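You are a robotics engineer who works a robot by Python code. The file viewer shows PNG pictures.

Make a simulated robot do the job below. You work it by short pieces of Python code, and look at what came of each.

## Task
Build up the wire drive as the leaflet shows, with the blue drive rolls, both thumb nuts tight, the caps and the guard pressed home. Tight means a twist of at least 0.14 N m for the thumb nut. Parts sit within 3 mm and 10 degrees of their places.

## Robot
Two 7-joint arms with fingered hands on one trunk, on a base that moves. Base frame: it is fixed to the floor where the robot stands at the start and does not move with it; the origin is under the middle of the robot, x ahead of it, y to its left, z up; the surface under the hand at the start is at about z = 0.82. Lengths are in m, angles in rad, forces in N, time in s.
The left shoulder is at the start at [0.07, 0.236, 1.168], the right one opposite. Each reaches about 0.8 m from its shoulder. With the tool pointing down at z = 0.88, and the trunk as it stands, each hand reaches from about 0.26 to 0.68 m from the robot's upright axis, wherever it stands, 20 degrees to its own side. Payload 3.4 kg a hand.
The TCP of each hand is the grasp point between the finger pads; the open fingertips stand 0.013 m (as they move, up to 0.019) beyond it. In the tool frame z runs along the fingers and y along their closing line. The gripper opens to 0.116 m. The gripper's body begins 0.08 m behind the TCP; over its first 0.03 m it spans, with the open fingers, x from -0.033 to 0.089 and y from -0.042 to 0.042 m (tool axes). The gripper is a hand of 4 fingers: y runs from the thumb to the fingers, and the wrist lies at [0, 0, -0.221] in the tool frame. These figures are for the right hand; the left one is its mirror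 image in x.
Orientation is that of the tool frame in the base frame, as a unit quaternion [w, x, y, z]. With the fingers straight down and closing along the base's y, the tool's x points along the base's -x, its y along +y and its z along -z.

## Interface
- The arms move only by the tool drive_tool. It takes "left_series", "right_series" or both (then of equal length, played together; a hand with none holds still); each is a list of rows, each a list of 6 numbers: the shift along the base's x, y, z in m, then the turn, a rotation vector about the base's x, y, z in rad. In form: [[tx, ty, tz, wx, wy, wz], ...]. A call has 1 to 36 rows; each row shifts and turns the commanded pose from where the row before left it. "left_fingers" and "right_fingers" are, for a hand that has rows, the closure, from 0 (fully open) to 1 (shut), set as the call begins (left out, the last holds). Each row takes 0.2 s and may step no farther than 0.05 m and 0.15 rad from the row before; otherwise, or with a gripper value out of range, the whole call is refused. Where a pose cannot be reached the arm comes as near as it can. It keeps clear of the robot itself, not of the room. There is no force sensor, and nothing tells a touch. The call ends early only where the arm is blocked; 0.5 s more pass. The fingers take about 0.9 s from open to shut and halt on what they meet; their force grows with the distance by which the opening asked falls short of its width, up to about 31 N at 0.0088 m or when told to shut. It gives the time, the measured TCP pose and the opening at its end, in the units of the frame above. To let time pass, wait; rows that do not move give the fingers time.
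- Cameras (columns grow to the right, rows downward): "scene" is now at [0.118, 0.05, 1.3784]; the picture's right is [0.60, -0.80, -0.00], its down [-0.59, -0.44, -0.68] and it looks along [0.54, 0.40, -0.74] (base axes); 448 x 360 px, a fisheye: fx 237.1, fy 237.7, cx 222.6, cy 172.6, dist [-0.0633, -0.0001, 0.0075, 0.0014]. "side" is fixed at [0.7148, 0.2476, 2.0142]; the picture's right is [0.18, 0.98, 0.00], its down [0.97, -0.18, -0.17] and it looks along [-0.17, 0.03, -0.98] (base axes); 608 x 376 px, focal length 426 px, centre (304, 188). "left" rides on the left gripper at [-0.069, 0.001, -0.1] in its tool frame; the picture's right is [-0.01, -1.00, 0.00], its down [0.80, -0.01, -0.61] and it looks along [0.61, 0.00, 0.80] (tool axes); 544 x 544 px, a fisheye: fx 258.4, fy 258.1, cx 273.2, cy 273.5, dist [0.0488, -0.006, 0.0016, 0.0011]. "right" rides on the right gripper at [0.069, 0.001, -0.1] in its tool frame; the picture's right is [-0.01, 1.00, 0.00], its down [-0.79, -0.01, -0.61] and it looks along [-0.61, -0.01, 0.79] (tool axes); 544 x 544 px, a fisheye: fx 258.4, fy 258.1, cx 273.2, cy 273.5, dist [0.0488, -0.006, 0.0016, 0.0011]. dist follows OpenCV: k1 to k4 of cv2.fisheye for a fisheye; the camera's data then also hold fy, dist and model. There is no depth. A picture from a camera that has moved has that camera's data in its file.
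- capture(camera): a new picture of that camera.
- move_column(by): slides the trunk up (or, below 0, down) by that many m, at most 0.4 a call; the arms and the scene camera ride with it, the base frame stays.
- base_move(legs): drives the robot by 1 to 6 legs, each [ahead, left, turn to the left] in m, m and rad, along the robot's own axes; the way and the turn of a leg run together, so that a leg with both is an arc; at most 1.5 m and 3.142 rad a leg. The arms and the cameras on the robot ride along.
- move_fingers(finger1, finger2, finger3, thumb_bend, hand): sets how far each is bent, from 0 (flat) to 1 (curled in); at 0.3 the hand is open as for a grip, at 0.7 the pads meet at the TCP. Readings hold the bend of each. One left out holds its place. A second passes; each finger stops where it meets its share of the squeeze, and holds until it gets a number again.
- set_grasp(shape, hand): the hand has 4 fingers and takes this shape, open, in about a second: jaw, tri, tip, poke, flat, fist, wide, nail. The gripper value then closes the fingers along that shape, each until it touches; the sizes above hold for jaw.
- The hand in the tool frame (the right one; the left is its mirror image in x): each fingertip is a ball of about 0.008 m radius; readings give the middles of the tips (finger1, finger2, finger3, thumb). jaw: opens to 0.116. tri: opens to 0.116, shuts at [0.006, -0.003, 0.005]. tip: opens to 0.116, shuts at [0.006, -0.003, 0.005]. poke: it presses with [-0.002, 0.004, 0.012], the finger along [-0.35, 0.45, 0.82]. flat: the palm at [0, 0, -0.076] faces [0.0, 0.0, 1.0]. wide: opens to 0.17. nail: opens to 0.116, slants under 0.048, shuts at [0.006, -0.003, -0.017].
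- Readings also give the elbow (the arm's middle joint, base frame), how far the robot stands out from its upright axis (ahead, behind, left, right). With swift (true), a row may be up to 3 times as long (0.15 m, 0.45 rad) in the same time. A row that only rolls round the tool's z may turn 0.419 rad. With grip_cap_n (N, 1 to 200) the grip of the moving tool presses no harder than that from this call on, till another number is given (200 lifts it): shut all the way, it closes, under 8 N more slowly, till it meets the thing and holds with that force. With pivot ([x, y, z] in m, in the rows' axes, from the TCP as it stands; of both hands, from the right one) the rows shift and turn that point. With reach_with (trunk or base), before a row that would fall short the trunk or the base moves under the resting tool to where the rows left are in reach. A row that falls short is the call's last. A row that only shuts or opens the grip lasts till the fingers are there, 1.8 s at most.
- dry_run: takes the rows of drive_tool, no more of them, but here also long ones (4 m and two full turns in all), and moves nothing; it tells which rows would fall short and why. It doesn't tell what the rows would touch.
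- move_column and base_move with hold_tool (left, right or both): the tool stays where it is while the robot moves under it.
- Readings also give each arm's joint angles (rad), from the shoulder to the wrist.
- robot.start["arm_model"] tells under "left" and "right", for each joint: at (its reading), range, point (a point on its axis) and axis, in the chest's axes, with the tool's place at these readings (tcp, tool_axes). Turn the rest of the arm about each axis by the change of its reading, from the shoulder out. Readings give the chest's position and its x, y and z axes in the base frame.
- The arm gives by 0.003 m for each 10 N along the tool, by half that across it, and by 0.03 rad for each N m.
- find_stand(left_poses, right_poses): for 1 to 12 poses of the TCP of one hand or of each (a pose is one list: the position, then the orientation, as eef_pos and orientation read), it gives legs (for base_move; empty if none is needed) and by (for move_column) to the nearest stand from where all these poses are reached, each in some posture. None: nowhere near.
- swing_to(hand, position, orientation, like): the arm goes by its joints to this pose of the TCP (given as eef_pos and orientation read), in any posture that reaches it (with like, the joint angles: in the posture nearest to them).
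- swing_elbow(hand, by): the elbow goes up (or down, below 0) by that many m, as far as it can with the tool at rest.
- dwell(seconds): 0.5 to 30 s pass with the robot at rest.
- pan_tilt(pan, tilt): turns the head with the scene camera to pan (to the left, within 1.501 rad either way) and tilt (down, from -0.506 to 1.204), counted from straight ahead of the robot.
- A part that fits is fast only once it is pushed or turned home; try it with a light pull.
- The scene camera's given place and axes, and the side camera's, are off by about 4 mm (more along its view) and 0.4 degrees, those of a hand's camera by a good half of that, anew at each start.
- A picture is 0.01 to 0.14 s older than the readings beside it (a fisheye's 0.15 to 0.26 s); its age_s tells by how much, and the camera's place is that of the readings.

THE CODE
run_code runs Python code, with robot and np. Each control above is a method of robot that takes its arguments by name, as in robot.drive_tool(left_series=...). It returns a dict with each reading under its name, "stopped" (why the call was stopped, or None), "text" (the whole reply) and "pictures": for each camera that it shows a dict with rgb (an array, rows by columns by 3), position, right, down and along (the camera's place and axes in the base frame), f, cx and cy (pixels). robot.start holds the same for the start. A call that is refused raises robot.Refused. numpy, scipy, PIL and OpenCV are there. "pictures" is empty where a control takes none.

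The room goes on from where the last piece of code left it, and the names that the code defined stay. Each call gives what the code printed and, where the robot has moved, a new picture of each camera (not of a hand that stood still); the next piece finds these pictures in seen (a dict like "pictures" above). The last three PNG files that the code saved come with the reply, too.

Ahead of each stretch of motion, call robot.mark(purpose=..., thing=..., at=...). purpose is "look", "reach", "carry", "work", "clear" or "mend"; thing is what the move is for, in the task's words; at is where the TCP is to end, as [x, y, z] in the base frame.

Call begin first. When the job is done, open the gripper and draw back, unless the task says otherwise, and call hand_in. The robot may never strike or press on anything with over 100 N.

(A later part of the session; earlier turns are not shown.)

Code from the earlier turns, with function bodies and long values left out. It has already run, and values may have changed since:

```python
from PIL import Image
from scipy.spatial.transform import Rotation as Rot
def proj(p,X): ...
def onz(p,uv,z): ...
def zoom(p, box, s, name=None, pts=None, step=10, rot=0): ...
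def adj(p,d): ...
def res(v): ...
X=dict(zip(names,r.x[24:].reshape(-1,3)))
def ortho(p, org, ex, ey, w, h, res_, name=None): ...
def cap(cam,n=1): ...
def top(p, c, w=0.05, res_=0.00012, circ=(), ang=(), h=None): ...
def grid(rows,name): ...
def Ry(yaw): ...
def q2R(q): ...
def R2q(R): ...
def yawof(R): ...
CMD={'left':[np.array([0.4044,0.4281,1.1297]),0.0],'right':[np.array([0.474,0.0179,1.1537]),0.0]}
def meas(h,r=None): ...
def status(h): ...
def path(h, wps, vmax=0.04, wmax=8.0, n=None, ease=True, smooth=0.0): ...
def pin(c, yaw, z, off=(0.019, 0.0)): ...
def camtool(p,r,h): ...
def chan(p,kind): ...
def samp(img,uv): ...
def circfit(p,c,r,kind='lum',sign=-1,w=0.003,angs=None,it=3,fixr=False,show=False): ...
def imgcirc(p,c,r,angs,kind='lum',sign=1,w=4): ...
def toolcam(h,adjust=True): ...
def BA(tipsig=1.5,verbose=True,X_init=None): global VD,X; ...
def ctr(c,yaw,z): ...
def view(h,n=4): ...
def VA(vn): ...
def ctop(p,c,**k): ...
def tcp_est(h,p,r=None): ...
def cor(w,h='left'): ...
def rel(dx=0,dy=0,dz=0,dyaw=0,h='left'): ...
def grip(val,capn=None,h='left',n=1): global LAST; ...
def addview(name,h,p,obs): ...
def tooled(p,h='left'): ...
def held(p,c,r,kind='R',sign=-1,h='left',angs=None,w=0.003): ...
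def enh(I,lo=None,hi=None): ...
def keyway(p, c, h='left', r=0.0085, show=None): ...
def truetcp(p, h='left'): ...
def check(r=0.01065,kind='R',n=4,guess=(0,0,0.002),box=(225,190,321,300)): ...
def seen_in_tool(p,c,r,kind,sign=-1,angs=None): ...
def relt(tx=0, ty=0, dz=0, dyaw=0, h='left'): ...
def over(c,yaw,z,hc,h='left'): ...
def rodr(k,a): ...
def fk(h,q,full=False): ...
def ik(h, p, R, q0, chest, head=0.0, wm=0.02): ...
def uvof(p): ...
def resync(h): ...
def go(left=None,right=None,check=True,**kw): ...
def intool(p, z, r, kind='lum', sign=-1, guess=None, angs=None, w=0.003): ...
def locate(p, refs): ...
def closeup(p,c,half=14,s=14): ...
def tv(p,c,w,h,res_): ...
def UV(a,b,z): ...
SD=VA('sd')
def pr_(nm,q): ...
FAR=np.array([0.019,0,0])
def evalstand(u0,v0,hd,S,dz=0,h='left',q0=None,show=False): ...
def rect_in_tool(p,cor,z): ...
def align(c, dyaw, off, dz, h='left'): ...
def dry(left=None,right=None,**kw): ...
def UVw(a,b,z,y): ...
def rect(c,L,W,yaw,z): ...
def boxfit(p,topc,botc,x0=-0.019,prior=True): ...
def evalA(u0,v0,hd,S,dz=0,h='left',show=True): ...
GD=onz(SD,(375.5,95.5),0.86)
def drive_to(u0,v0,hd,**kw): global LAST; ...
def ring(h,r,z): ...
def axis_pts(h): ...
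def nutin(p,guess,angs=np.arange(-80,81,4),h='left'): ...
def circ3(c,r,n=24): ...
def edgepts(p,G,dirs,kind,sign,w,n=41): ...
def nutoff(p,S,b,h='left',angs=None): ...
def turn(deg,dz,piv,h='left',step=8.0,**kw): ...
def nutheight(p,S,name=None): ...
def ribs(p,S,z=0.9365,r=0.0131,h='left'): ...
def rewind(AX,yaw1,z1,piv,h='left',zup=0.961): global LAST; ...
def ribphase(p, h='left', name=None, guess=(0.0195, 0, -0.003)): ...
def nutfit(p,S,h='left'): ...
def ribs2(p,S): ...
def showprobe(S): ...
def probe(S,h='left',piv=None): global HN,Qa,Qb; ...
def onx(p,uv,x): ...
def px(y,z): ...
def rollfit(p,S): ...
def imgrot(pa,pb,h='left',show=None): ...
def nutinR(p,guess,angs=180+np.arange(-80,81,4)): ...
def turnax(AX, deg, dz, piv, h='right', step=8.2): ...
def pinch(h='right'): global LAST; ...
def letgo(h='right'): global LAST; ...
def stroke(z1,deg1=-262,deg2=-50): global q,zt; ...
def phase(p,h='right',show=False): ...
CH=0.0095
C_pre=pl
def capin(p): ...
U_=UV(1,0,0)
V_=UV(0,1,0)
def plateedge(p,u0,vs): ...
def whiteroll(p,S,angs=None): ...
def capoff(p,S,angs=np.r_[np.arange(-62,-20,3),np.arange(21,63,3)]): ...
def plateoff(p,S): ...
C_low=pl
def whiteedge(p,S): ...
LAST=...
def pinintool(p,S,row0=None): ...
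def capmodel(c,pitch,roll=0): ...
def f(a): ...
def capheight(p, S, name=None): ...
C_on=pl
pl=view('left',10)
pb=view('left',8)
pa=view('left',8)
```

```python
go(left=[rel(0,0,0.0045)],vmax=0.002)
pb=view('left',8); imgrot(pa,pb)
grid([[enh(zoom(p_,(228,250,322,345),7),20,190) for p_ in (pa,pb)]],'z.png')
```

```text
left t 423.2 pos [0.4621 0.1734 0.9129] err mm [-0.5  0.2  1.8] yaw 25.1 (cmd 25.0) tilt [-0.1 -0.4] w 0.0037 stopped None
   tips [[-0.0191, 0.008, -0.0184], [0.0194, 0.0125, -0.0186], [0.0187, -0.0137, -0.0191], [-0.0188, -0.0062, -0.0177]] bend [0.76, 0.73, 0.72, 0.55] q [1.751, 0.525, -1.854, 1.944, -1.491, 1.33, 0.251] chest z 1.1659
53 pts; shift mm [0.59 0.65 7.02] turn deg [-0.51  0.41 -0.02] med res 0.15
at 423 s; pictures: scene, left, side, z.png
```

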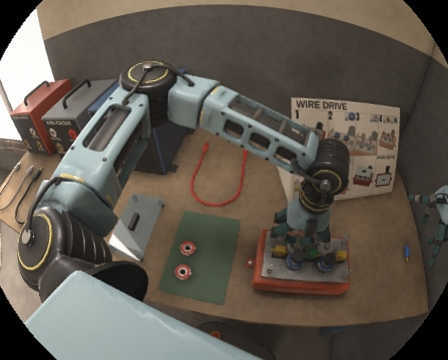

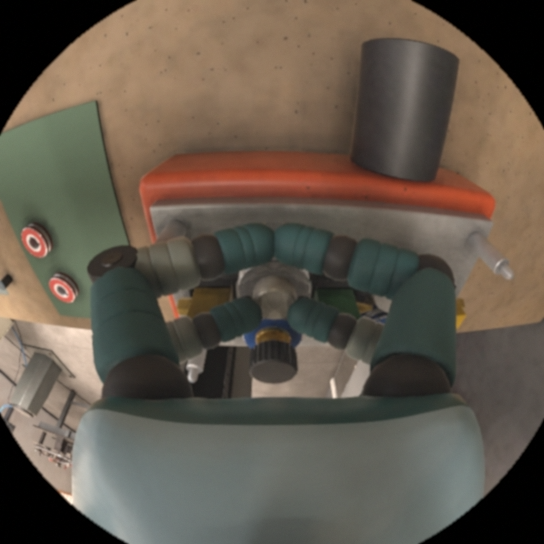

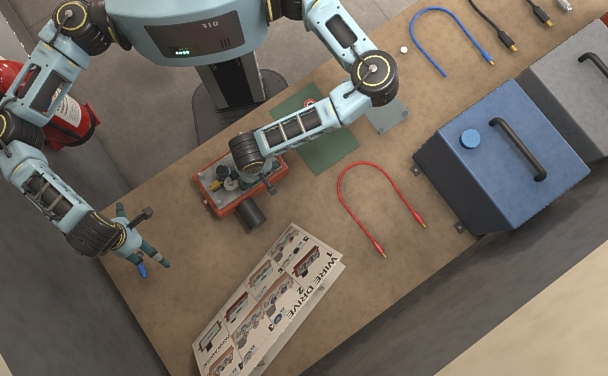

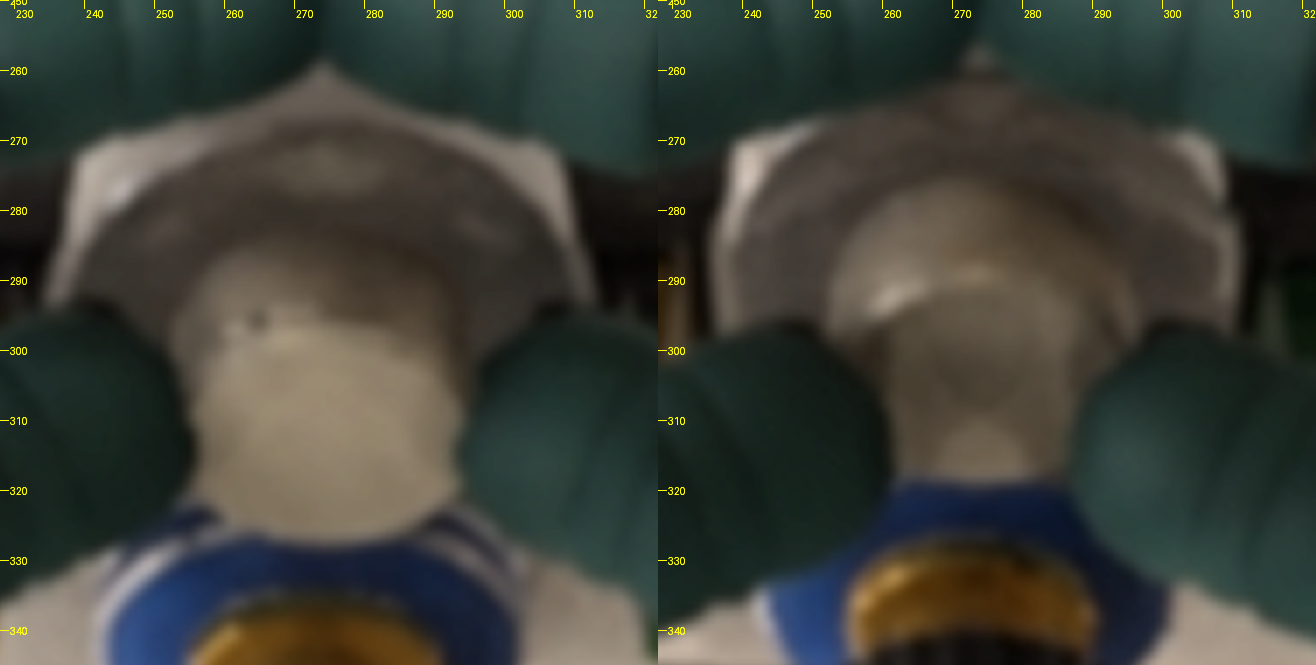

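```python
ps=cap('side',8); sd=dict(SD); sd['rgb']=ps['rgb']; sd['f32']=ps['f32']
CA2,r,e=circfit(sd,[0.1505,0.662,0.8295],0.0105,'B',-1,w=0.005); print(CA2,r,e,uvof(CA2))
A=top(sd,np.r_[CA2[:2],0.826],0.24,0.0004,circ=(0.038,0.066),ang=(25,))
gd=UV(0.475,0.385,0.84); B=top(sd,gd,0.24,0.0004,ang=(25,))
grid([[A,B]],'z.png')
print(GD, LAST['left_elbow'])
```

```text
[0.149  0.6602 0.8295] 0.010390278462205594 0.2324615331095684 [0.4128 0.5363]
[0.2883 0.5388 0.86  ] [0.3782, 0.4598, 1.2032]
at 423 s; pictures: z.png
```

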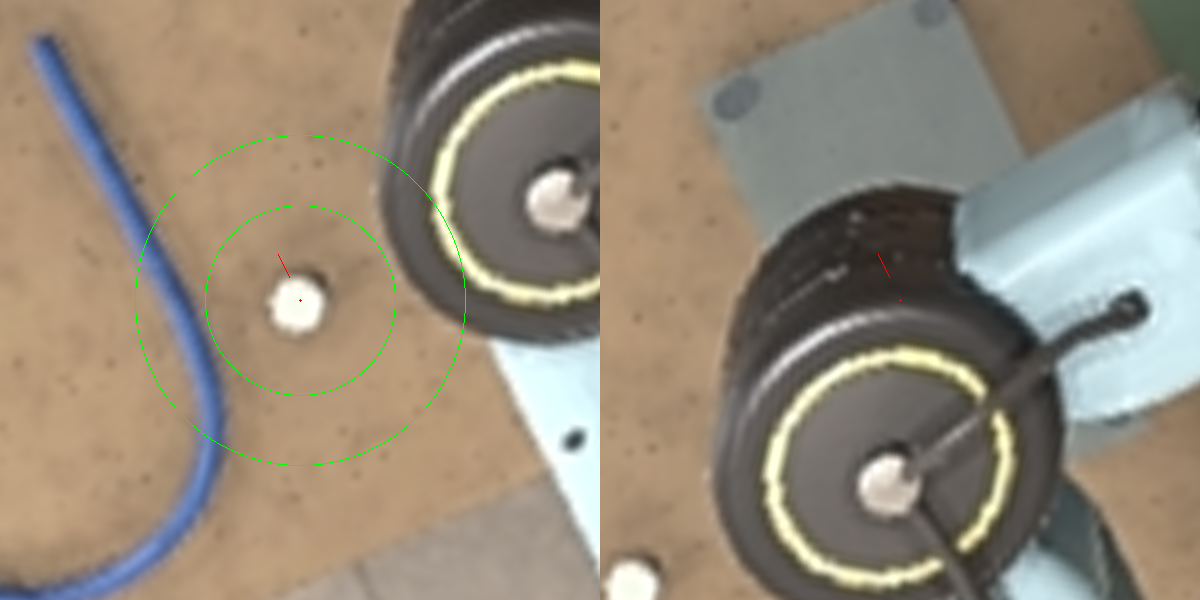

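```python
CMD['left'][0][2]=0.9122
wc=over(CA2,22,0.850,FAR)
robot.mark(purpose='reach',thing='cap',at=[float(wc[0]),float(wc[1]),0.811])
W=[rel(0,0,0.022),rel(0.002,0.012,0.045),UVw(0.535,0.12,0.955,24),UVw(0.55,0.28,0.93,22),UVw(0.50,0.45,0.90,22),(wc[0]+0.004,wc[1]-0.004,0.872,22),wc]
t=dry(W,smooth=1.0,vmax=0.035); print(t)
if 'every row' in t:
    go(left=W,smooth=1.0,vmax=0.035,lf=0.73)
    pl=view('left',10); T,R=truetcp(pl); print(T)
    c,r,e=circfit(pl,CA2,0.0100,'B',-1,w=0.005); ct=R.inv().apply(c-T); print(c,r,e,ct)
    Image.fromarray(enh(zoom(pl,(190,200,360,340),6,pts=np.r_[proj(pl,circ3(c,r))]),5,200)).save('z.png')
```

```text
every row is in reach
left t 428.9 pos [0.1674 0.6676 0.8489] err mm [ 0.8  0.3 -1.1] yaw 22.0 (cmd 22.0) tilt [-0.3 -0.6] w 0.0309 stopped None
   tips [[-0.019, 0.0244, -0.017], [0.0193, 0.0239, -0.0165], [0.0189, -0.0249, -0.0169], [-0.0188, -0.0234, -0.017]] bend [0.63, 0.63, 0.63, 0.48] q [1.485, 2.525, -1.883, 2.089, -1.686, 1.229, -1.62] chest z 1.1692
[0.1678 0.6678 0.848 ]
[0.1494 0.6597 0.8295] 0.01001484899943294 0.22550368135385457 [ 0.02   -0.0005  0.0187]
at 429 s; pictures: scene, left, side, z.png
```

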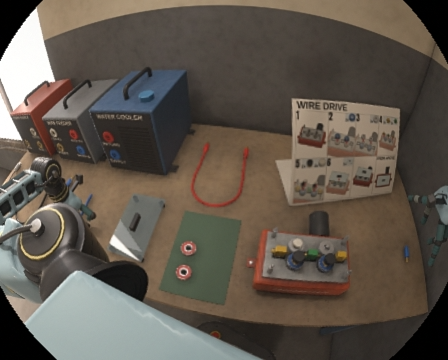

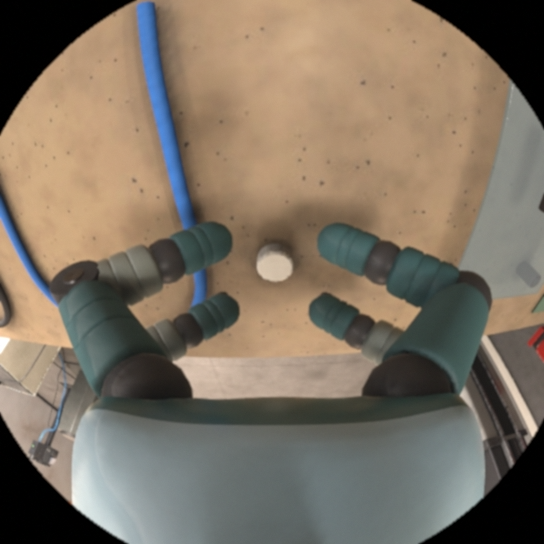

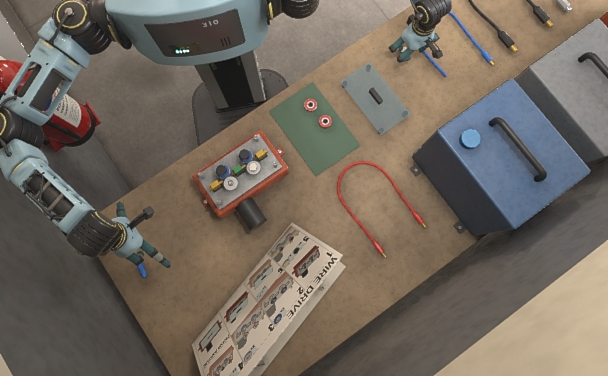

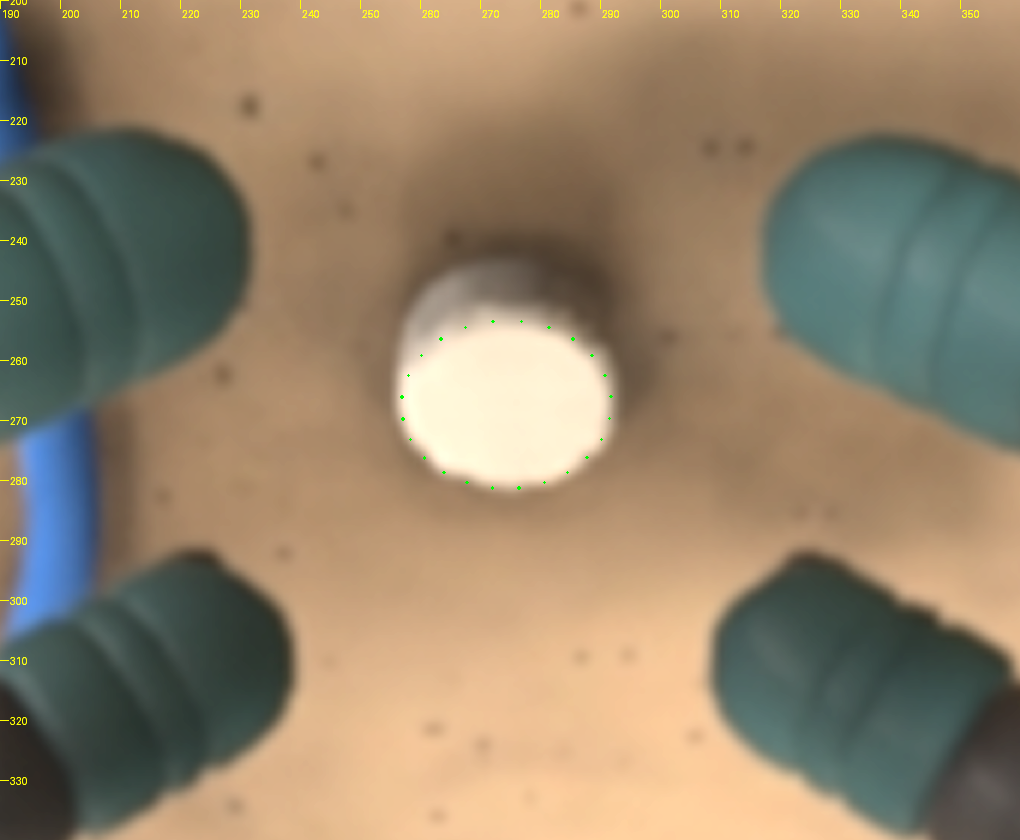

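```python
ps=cap('side',10); sdG=dict(SD); sdG['rgb']=ps['rgb']; sdG['f32']=ps['f32']; scG=view('scene',10); G_l0=pl
CMD['left'][0][2]=0.8488
go(left=[relt(0.0002,-0.0006,-0.02),relt(0.0002,-0.0006,0.8092-0.8488)],vmax=0.008)
pl=view('left',10); T,R=truetcp(pl); print(T); tp=tooled(pl)
grid([[enh(zoom(p_,(215,260,335,345),6),5,200) for p_ in (C_pre,pl)]],'z.png')
```

```text
left t 430.6 pos [0.1668 0.6661 0.8121] err mm [ 0.1 -0.5  2.9] yaw 22.0 (cmd 22.0) tilt [-0.3 -0.4] w 0.0312 stopped None
   tips [[-0.0194, 0.0236, -0.0184], [0.0193, 0.0239, -0.0165], [0.0189, -0.0249, -0.0169], [-0.0188, -0.0234, -0.017]] bend [0.63, 0.63, 0.63, 0.48] q [1.292, 2.412, -1.955, 2.046, -1.635, 0.976, -1.581] chest z 1.1672
[0.1674 0.6667 0.8114]
at 431 s; pictures: scene, left, side, z.png
```

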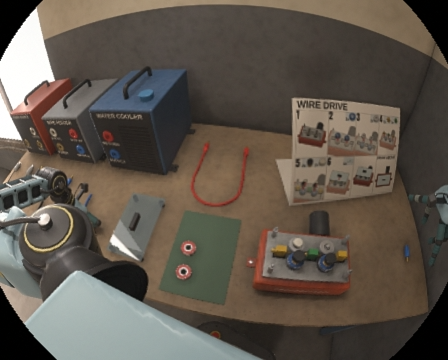

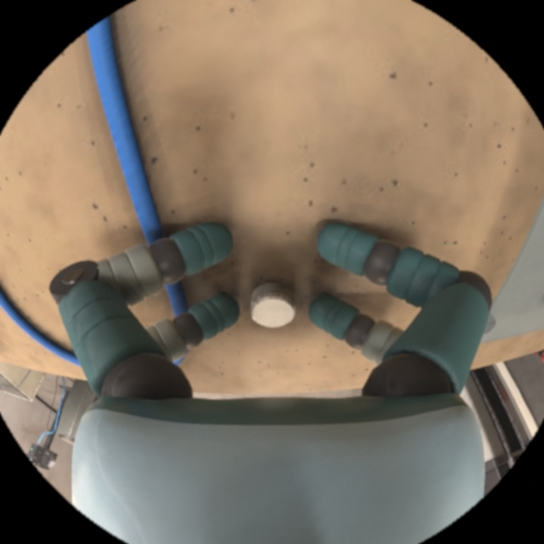

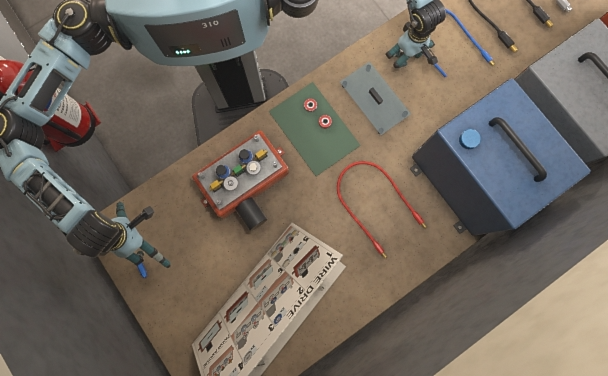

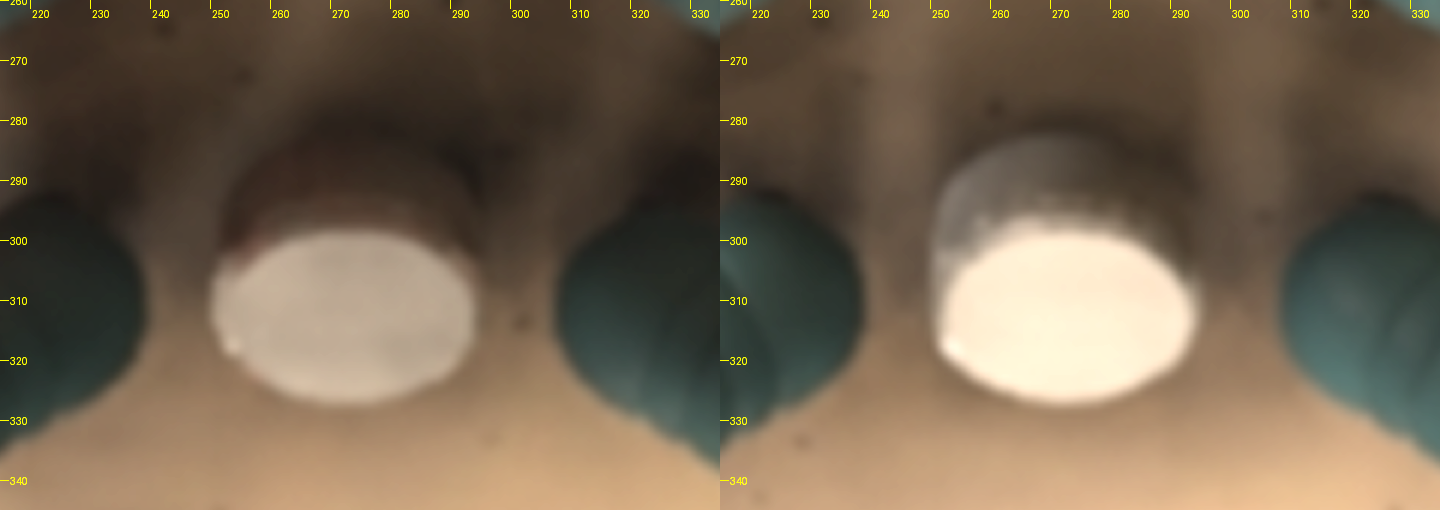

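```python
grip(1.0,5)
w=over(X['P2'],25,0.936,[0.019,0.0])
robot.mark(purpose='carry',thing='cap',at=[float(w[0]),float(w[1]),0.905])
go(left=[rel(0,0,0.027)],vmax=0.008)
pl=view('left',10); cb,ct=capin(pl)
Image.fromarray(enh(zoom(pl,(190,250,360,360),6,pts=np.r_[proj(tooled(pl),np.array(LAST['left_fingertips']))]),5,200)).save('z.png')
W=[rel(0.008,-0.006,0.04),UVw(0.51,0.44,0.905,22),UVw(0.555,0.28,0.93,23),UVw(0.55,0.10,0.955,25),UVw(0.505,-0.08,0.955,25),w]
print(dry(W,smooth=1.0,vmax=0.03))
```

```text
left t 431.5 pos [0.1671 0.6656 0.8117] err mm [ 0.4 -1.   2.5] yaw 22.0 (cmd 22.0) tilt [-0.4 -0.5] w 0.0129 stopped None
   tips [[-0.0187, 0.0153, -0.0179], [0.0191, 0.0171, -0.0183], [0.0199, -0.017, -0.0169], [-0.0193, -0.012, -0.0177]] bend [0.71, 0.69, 0.69, 0.48] q [1.29, 2.409, -1.955, 2.044, -1.635, 0.976, -1.58] chest z 1.1672
left t 433.3 pos [0.1663 0.6684 0.8361] err mm [-0.4  1.8 -0.1] yaw 22.0 (cmd 22.0) tilt [-0.2 -0.5] w 0.0028 stopped None
   tips [[-0.0189, 0.008, -0.0172], [0.0191, 0.0164, -0.0185], [0.0192, -0.0162, -0.0187], [-0.0185, -0.0039, -0.0186]] bend [0.75, 0.7, 0.7, 0.56] q [1.262, 2.457, -1.871, 2.079, -1.588, 1.028, -1.602] chest z 1.1671
cap foot [ 0.019  -0.0001 -0.009 ] r 0.0105 e 0.04  top [ 0.0196 -0.0002 -0.0185] r 0.0095 e 0.06
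every row is in reach
at 437 s; pictures: scene, left, side, z.png
```

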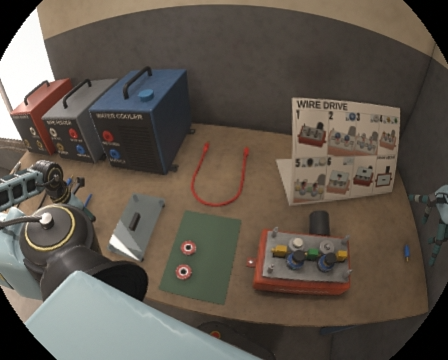

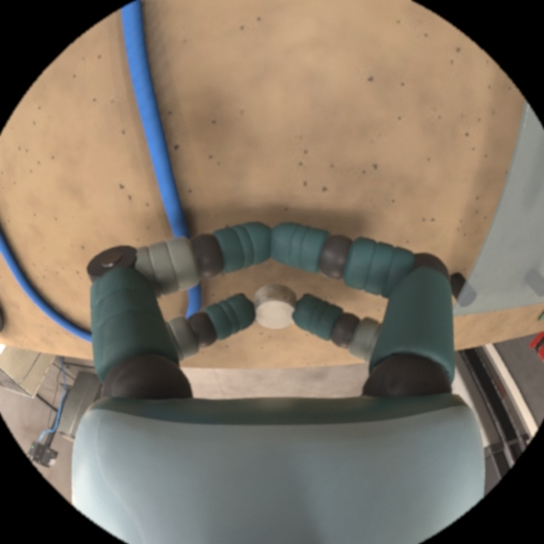

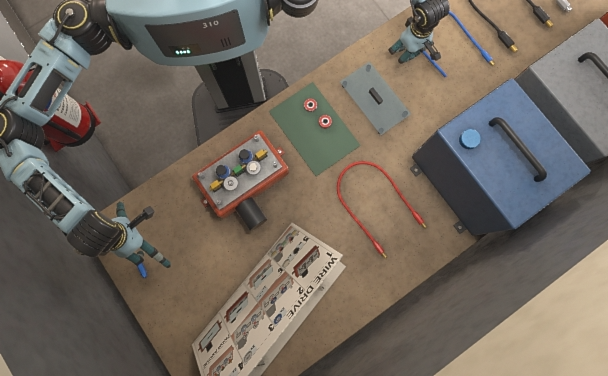

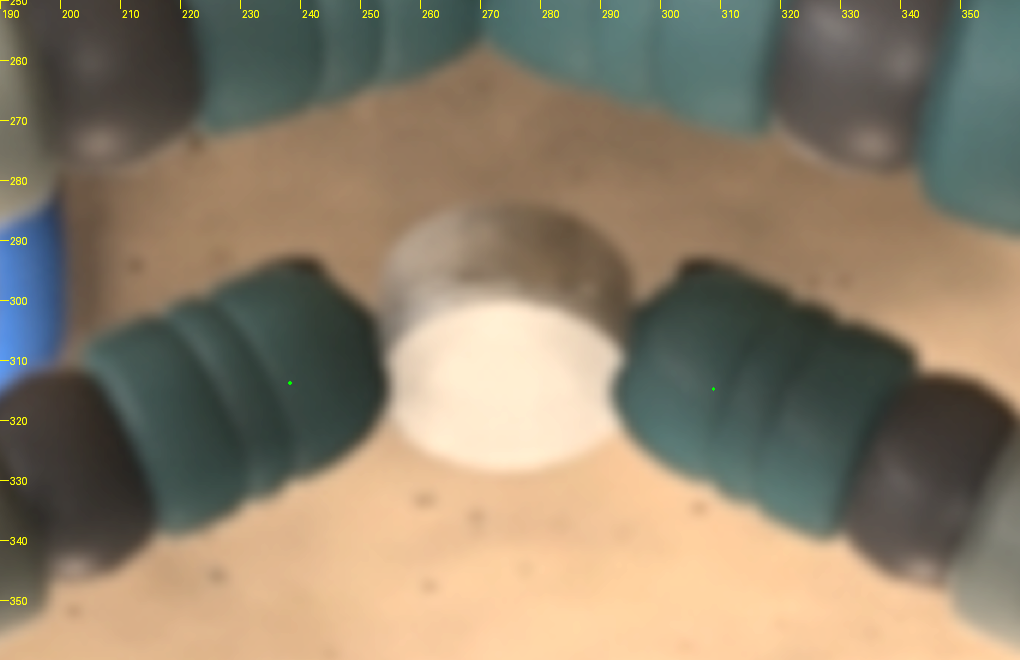

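```python
bC=np.array([0.0190,-0.0001,-0.0087])
w=over(X['P2']-0.0005*V_,25,0.916,bC)
W=[rel(0.008,-0.006,0.04),UVw(0.51,0.44,0.905,22),UVw(0.555,0.28,0.93,23),UVw(0.55,0.10,0.955,25),UVw(0.50,-0.09,0.955,25),(w[0],w[1],0.94,25),w]
go(left=W,smooth=0.9,vmax=0.03)
pl=view('left',10); T,R=truetcp(pl); print(T); E=plateoff(pl,'P2'); pinintool(pl,'P2')
pts=np.r_[E,proj(pl,circ3(np.r_[X['P2'][:2],0.9137],0.0183))]
grid([[enh(zoom(C_low,(225,190,325,345),6),5,200),enh(zoom(pl,(225,190,325,345),6,pts=pts),5,200)]],'z.png')
```

```text
left t 444.1 pos [0.4941 0.1064 0.9153] err mm [ 0.7 -0.7 -0.7] yaw 25.0 (cmd 25.0) tilt [-0.1 -0.4] w 0.0025 stopped None
   tips [[-0.0189, 0.008, -0.0172], [0.0194, 0.0151, -0.018], [0.0192, -0.0162, -0.0187], [-0.0185, -0.0039, -0.0186]] bend [0.75, 0.71, 0.71, 0.56] q [1.351, 0.288, -1.433, 1.656, -1.773, 1.655, 0.208] chest z 1.1714
[0.494  0.1056 0.9133]
foot z 0.9221 foot u - plate edge -39.83511339614532 foot uv - stored [-0.0714 -2.0528]
TCP z 0.9133 pin tip in tool [ 0.0152  0.0004 -0.0086] e 0.43  plate edge - roll 36.1 mm
at 444 s; pictures: scene, left, side, z.png
```

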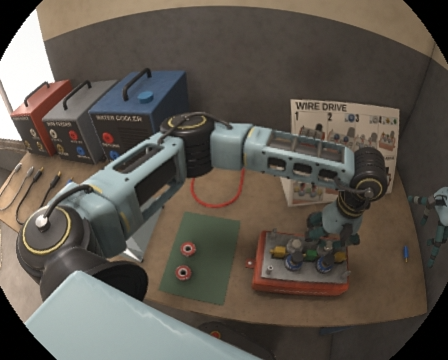

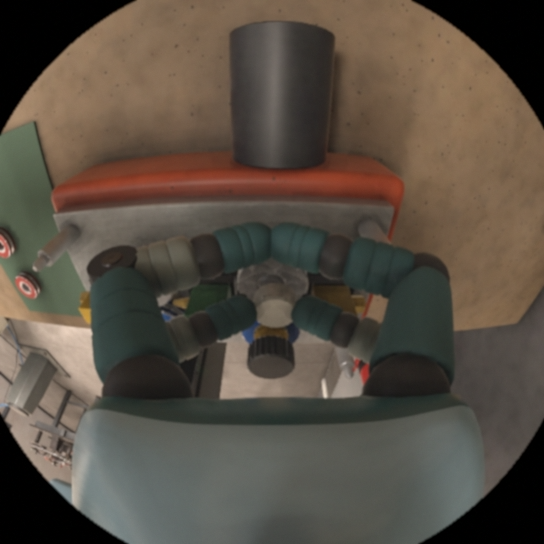

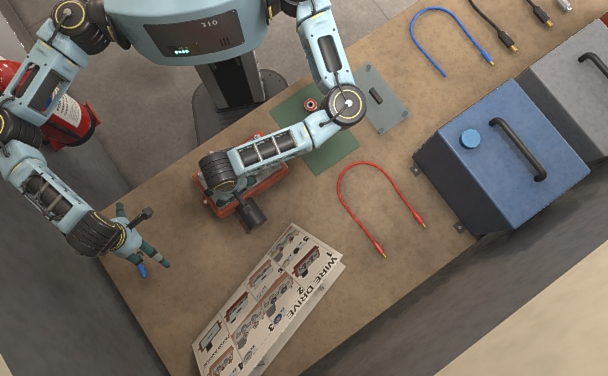

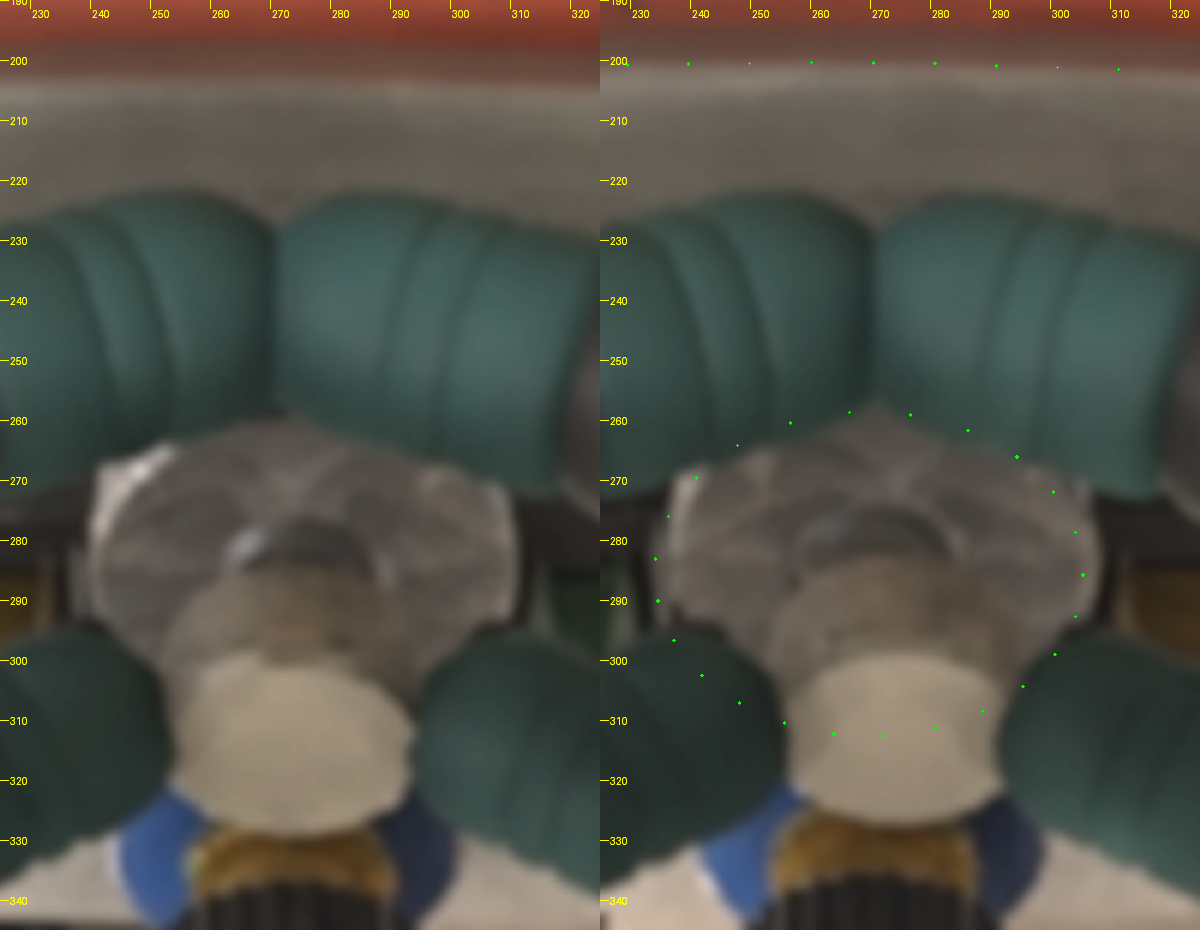

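```python
import inspect
p=view('left',6); pl2=p
capin(p); pinintool(p,'P2'); plateoff(p,'P2')
T,R=truetcp(p); print(T, R.as_rotvec())
Image.fromarray(enh(zoom(p,(212,225,332,365),7),10,220)).save('a.png')
Image.fromarray(np.asarray(p['rgb'])).resize((1088,1088)).save('b.png')
```

```text
cap foot [ 0.0182 -0.0004 -0.009 ] r 0.0104 e 0.13  top [ 0.0189 -0.0005 -0.0185] r 0.0095 e 0.05
TCP z 0.9133 pin tip in tool [ 0.0151  0.0004 -0.0086] e 0.43  plate edge - roll 36.0 mm
foot z 0.9221 foot u - plate edge -39.9351133961452 foot uv - stored [-0.0714 -2.0528]
[0.494  0.1056 0.9133] [ 0.6798 -3.064   0.0125]
at 444 s; pictures: a.png, b.png
```

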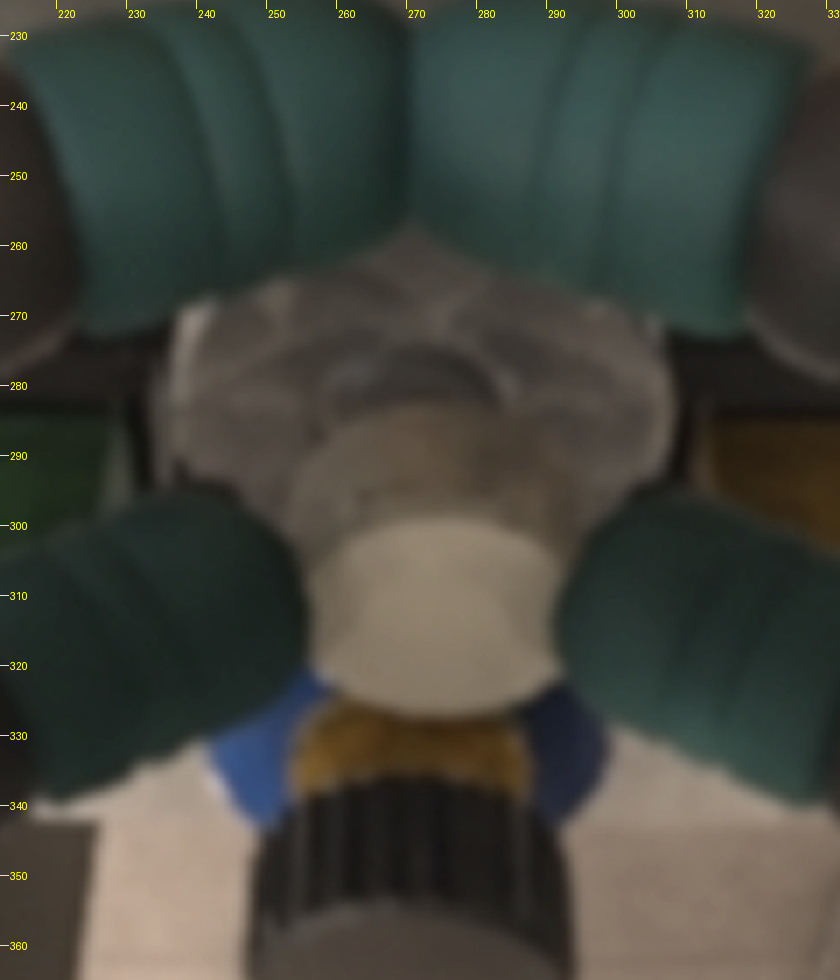

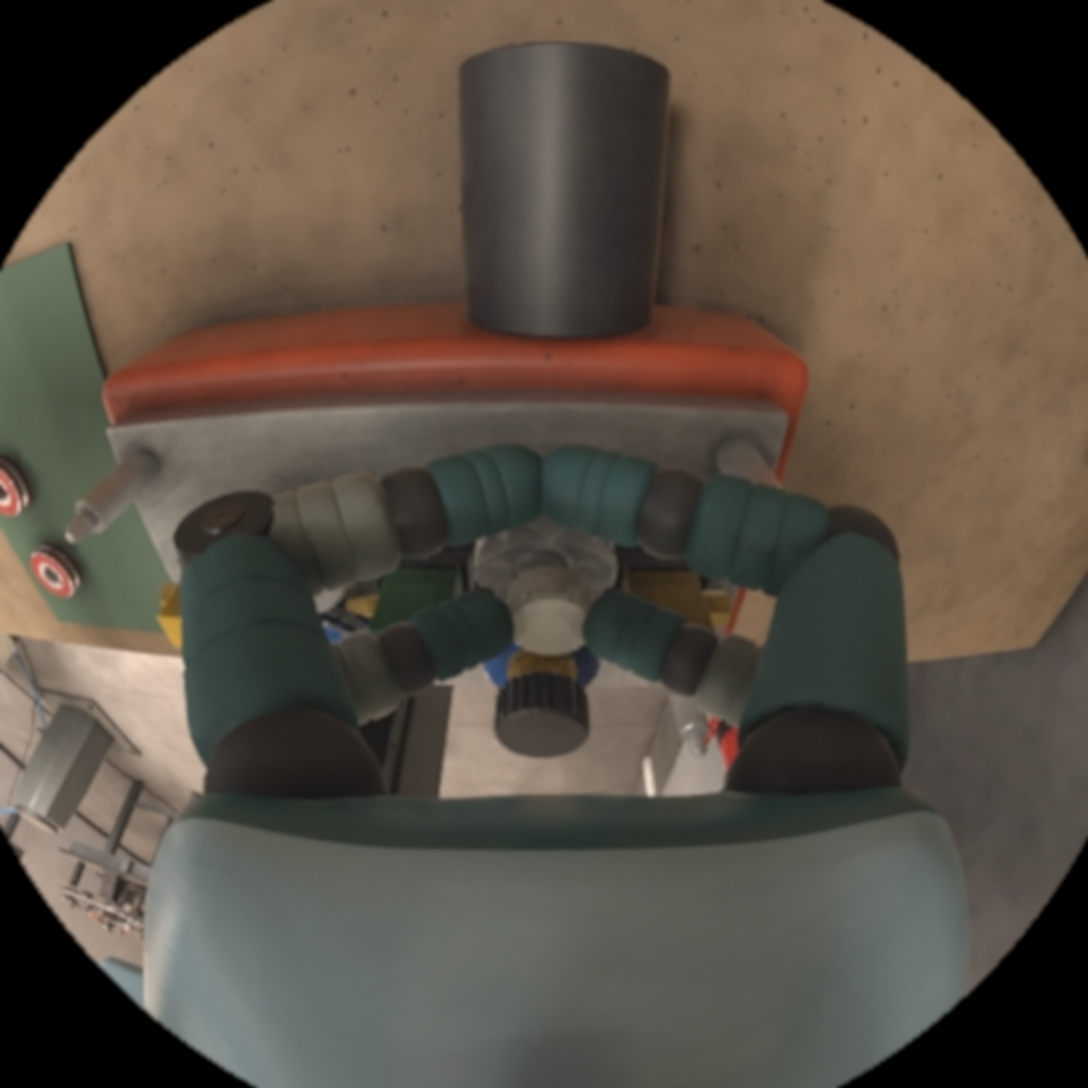

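```python
T,R=truetcp(p)
for px in [(271.5,274.3),(261,277.5),(282,277.5),(258.5,281),(284,281),(237,283),(306.5,283)]:
    w=onz(p,np.array([px],float),0.9137)[0]; print(px,R.inv().apply(w-T).round(4))
```

```text
(271.5, 274.3) [ 0.0099  0.0012 -0.0003]
(261, 277.5) [ 0.0119  0.0064 -0.0004]
(282, 277.5) [ 0.0119 -0.004  -0.0003]
(258.5, 281) [ 0.0142  0.0077 -0.0003]
(284, 281) [ 0.0141 -0.0051 -0.0003]
(237, 283) [ 0.0156  0.0186 -0.0004]
(306.5, 283) [ 0.0154 -0.0166 -0.0002]
at 444 s; pictures: none, as the robot has not moved
```

```python
robot.mark(purpose='carry',thing='cap',at=[0.4946,0.1092,0.908])
d=0.0019*np.r_[U_[:2]]+0.0013*np.r_[V_[:2]]
go(left=[rel(d[0],d[1],0.0),rel(d[0],d[1],-0.002)],vmax=0.01)
p=view('left',6)
capin(p); plateoff(p,'P2')
T,R=truetcp(p); print(T)
Image.fromarray(enh(zoom(p,(212,225,332,365),7),10,220)).save('a.png')
```

```text
left t 444.8 pos [0.4948 0.109  0.9129] err mm [ 0.2 -0.1 -1.1] yaw 25.0 (cmd 25.0) tilt [-0.1 -0.4] w 0.0025 stopped None
   tips [[-0.0189, 0.008, -0.0172], [0.0194, 0.0151, -0.018], [0.0192, -0.0162, -0.0187], [-0.0185, -0.0039, -0.0186]] bend [0.75, 0.71, 0.71, 0.56] q [1.347, 0.295, -1.435, 1.658, -1.777, 1.651, 0.201] chest z 1.1714
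cap foot [ 0.0185 -0.0006 -0.009 ] r 0.0103 e 0.12  top [ 0.0191 -0.0006 -0.0185] r 0.0102 e 0.10
foot z 0.9220 foot u - plate edge -36.902667263411736 foot uv - stored [1.2611 0.6234]
[0.4941 0.1087 0.9133]
at 445 s; pictures: scene, side, a.png
```

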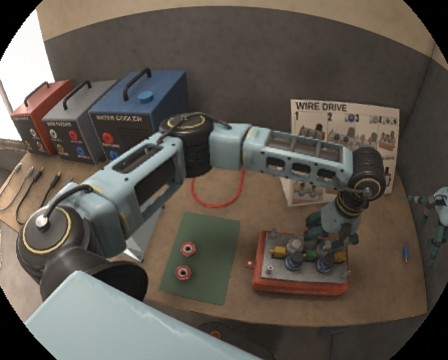

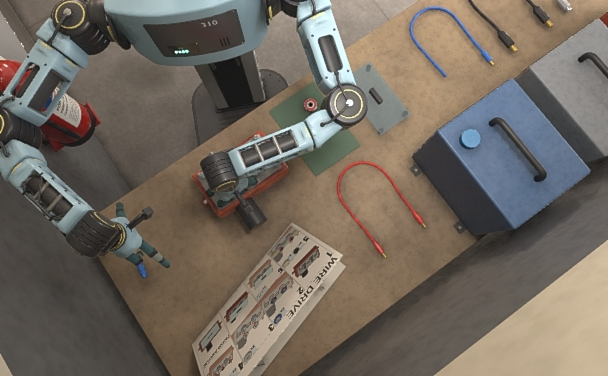

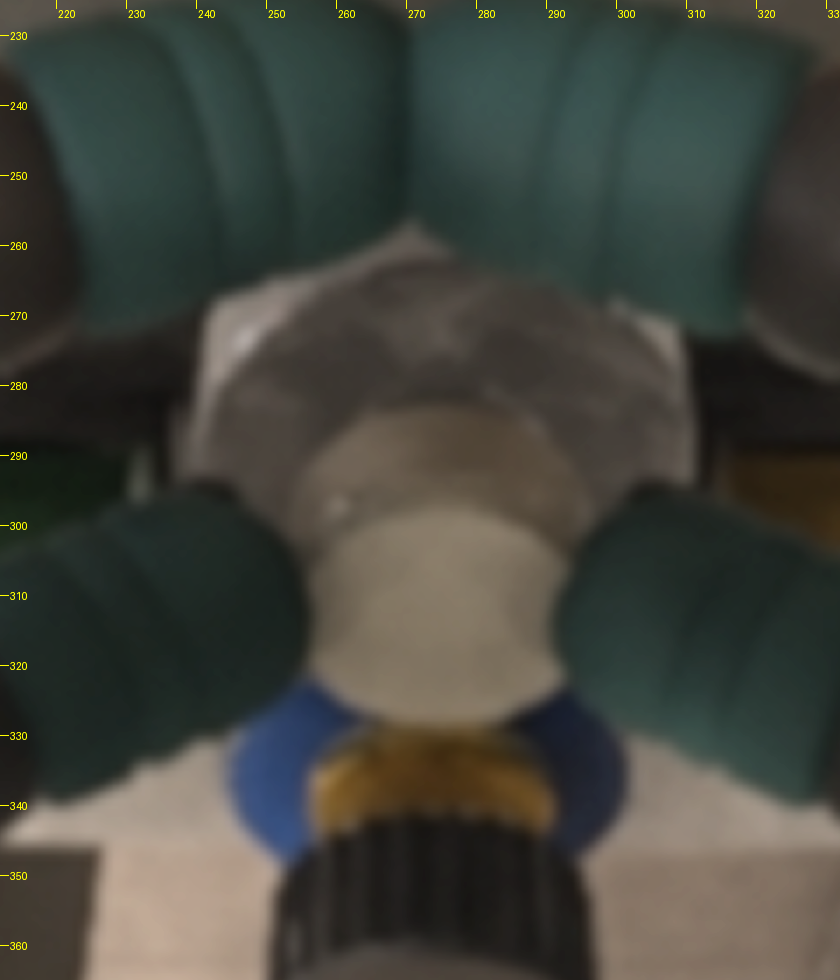

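```python
pl3=p
x=imgrot(pl2,pl3); print('u,v shift',x[:2]@np.array([U_[:2],V_[:2]]).T*1e3)
pinintool(p,'P2')
T,R=truetcp(p)
for px in [(274,262),(240,288),(310,288),(275,281)]:
    w=onz(p,np.array([px],float),0.9137)[0]; print(px,R.inv().apply(w-T).round(4))
```

```text
71 pts; shift mm [ 1.33  2.72 -1.96] turn deg [-0.03  0.03 -0.01] med res 0.11
u,v shift [2.3545 1.9086]
TCP z 0.9133 pin tip in tool [ 0.0197 -0.0015 -0.0086] e 0.18  plate edge - roll 37.6 mm
(274, 262) [ 0.0024  0.0001 -0.0004]
(240, 288) [ 0.0189  0.0173 -0.0005]
(310, 288) [ 0.0187 -0.0187 -0.0002]
(275, 281) [ 0.0141 -0.0006 -0.0004]
at 445 s; pictures: none, as the robot has not moved
```

```python
go(left=[rel(0,0,-0.0055)],vmax=0.008)
p=view('left',6); pl4=p
capin(p); x=imgrot(pl3,pl4); print('u,v shift',x[:2]@np.array([U_[:2],V_[:2]]).T*1e3)
T,R=truetcp(p); print(T)
Image.fromarray(enh(zoom(p,(212,225,332,365),7),10,220)).save('a.png')
```

```text
left t 445.5 pos [0.4944 0.109  0.9079] err mm [-0.2 -0.1 -0.6] yaw 25.0 (cmd 25.0) tilt [-0.1 -0.4] w 0.0025 stopped None
   tips [[-0.0189, 0.008, -0.0172], [0.0187, 0.015, -0.0183], [0.0194, -0.0144, -0.018], [-0.0185, -0.0039, -0.0186]] bend [0.75, 0.71, 0.71, 0.56] q [1.34, 0.295, -1.44, 1.653, -1.784, 1.642, 0.197] chest z 1.1715
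cap foot [ 0.0182  0.0003 -0.009 ] r 0.0078 e 0.17  top [ 0.0202 -0.0004 -0.0185] r 0.0124 e 0.32
84 pts; shift mm [ 0.21 -0.02 -4.66] turn deg [ 0.02 -0.07  0.  ] med res 0.10
u,v shift [ 0.1831 -0.1117]
[0.4942 0.1085 0.9078]
at 446 s; pictures: scene, left, side, a.png
```

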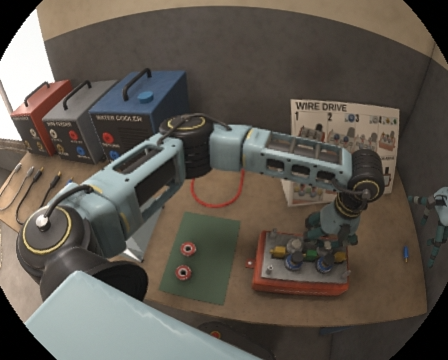

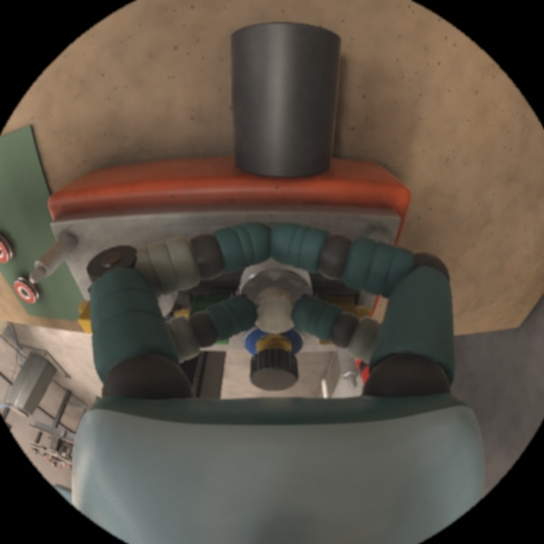

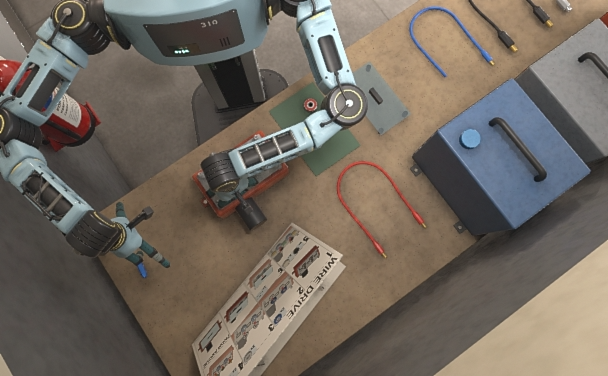

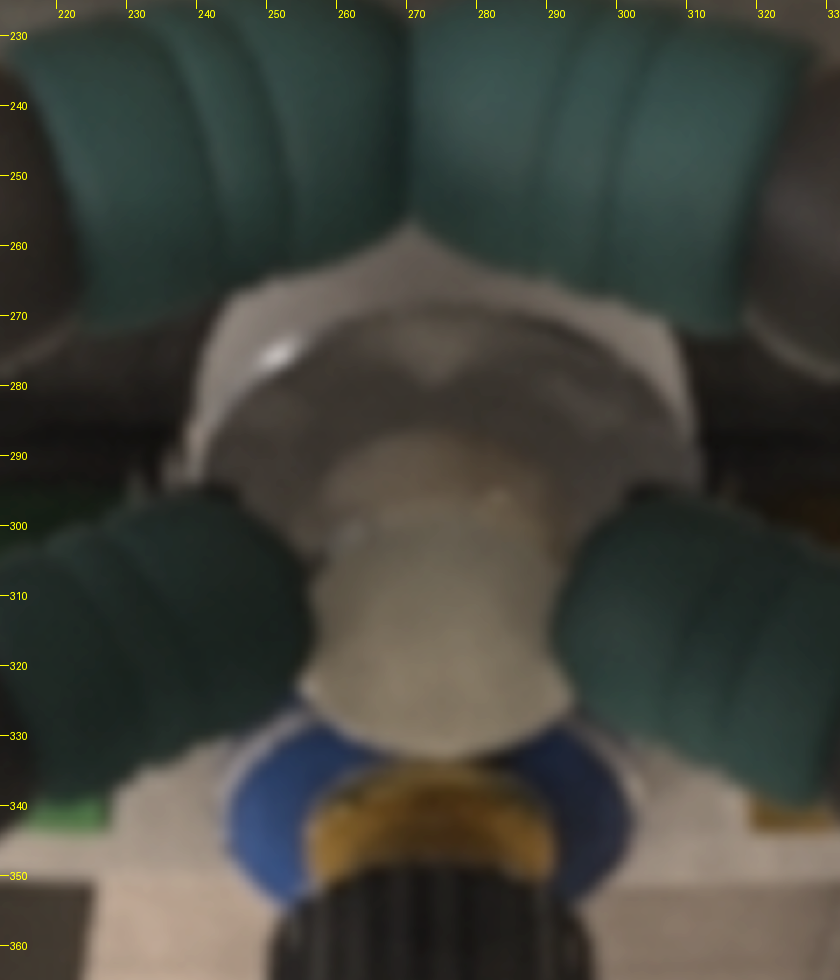

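```python
p=view('left',12); pl4=p
def capdraw(p,c,pitch,roll=0,box=(237,262,312,345),s=10,lo=40,hi=150):
    tp=tooled(p); Rr=Rot.from_euler('yx',[pitch,roll],degrees=True)
    a=np.radians(np.arange(0,360,6.)); 
    F=np.array(c)+Rr.apply(np.stack([0.0104*np.cos(a),0.0104*np.sin(a),0*a],1)); Tt=np.array(c)+Rr.apply(np.stack([0.0095*np.cos(a),0.0095*np.sin(a),0*a-CH],1))
    return zoom(p,box,s,pts=proj(tp,np.r_[F,Tt]))
I1=enh(zoom(pl3,(237,262,312,345),8),40,150); I2=enh(zoom(pl4,(237,262,312,345),8),40,150); I0=enh(zoom(pl2,(237,262,312,345),8),40,150)
Image.fromarray(np.hstack([I0,I1,I2])).save('a.png')
import matplotlib; matplotlib.use('Agg'); import matplotlib.pyplot as plt
plt.figure(figsize=(10,6))
for q,n in((pl2,'2'),(pl3,'3'),(pl4,'4')):
    im=np.asarray(q.get('f32') if q.get('f32') is not None else q['rgb'],float)
    plt.plot(np.arange(265,345),im[265:345,271:278].mean(1).mean(1),'.-',label=n)
plt.legend(); plt.grid(); plt.savefig('b.png')
```

```text
Traceback (most recent call last):
  File "code199", line 9, in <module>
    import matplotlib; matplotlib.use('Agg'); import matplotlib.pyplot as plt
    ^^^^^^^^^^^^^^^^^
ModuleNotFoundError: No module named 'matplotlib'
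at 446 s; pictures: a.png
```

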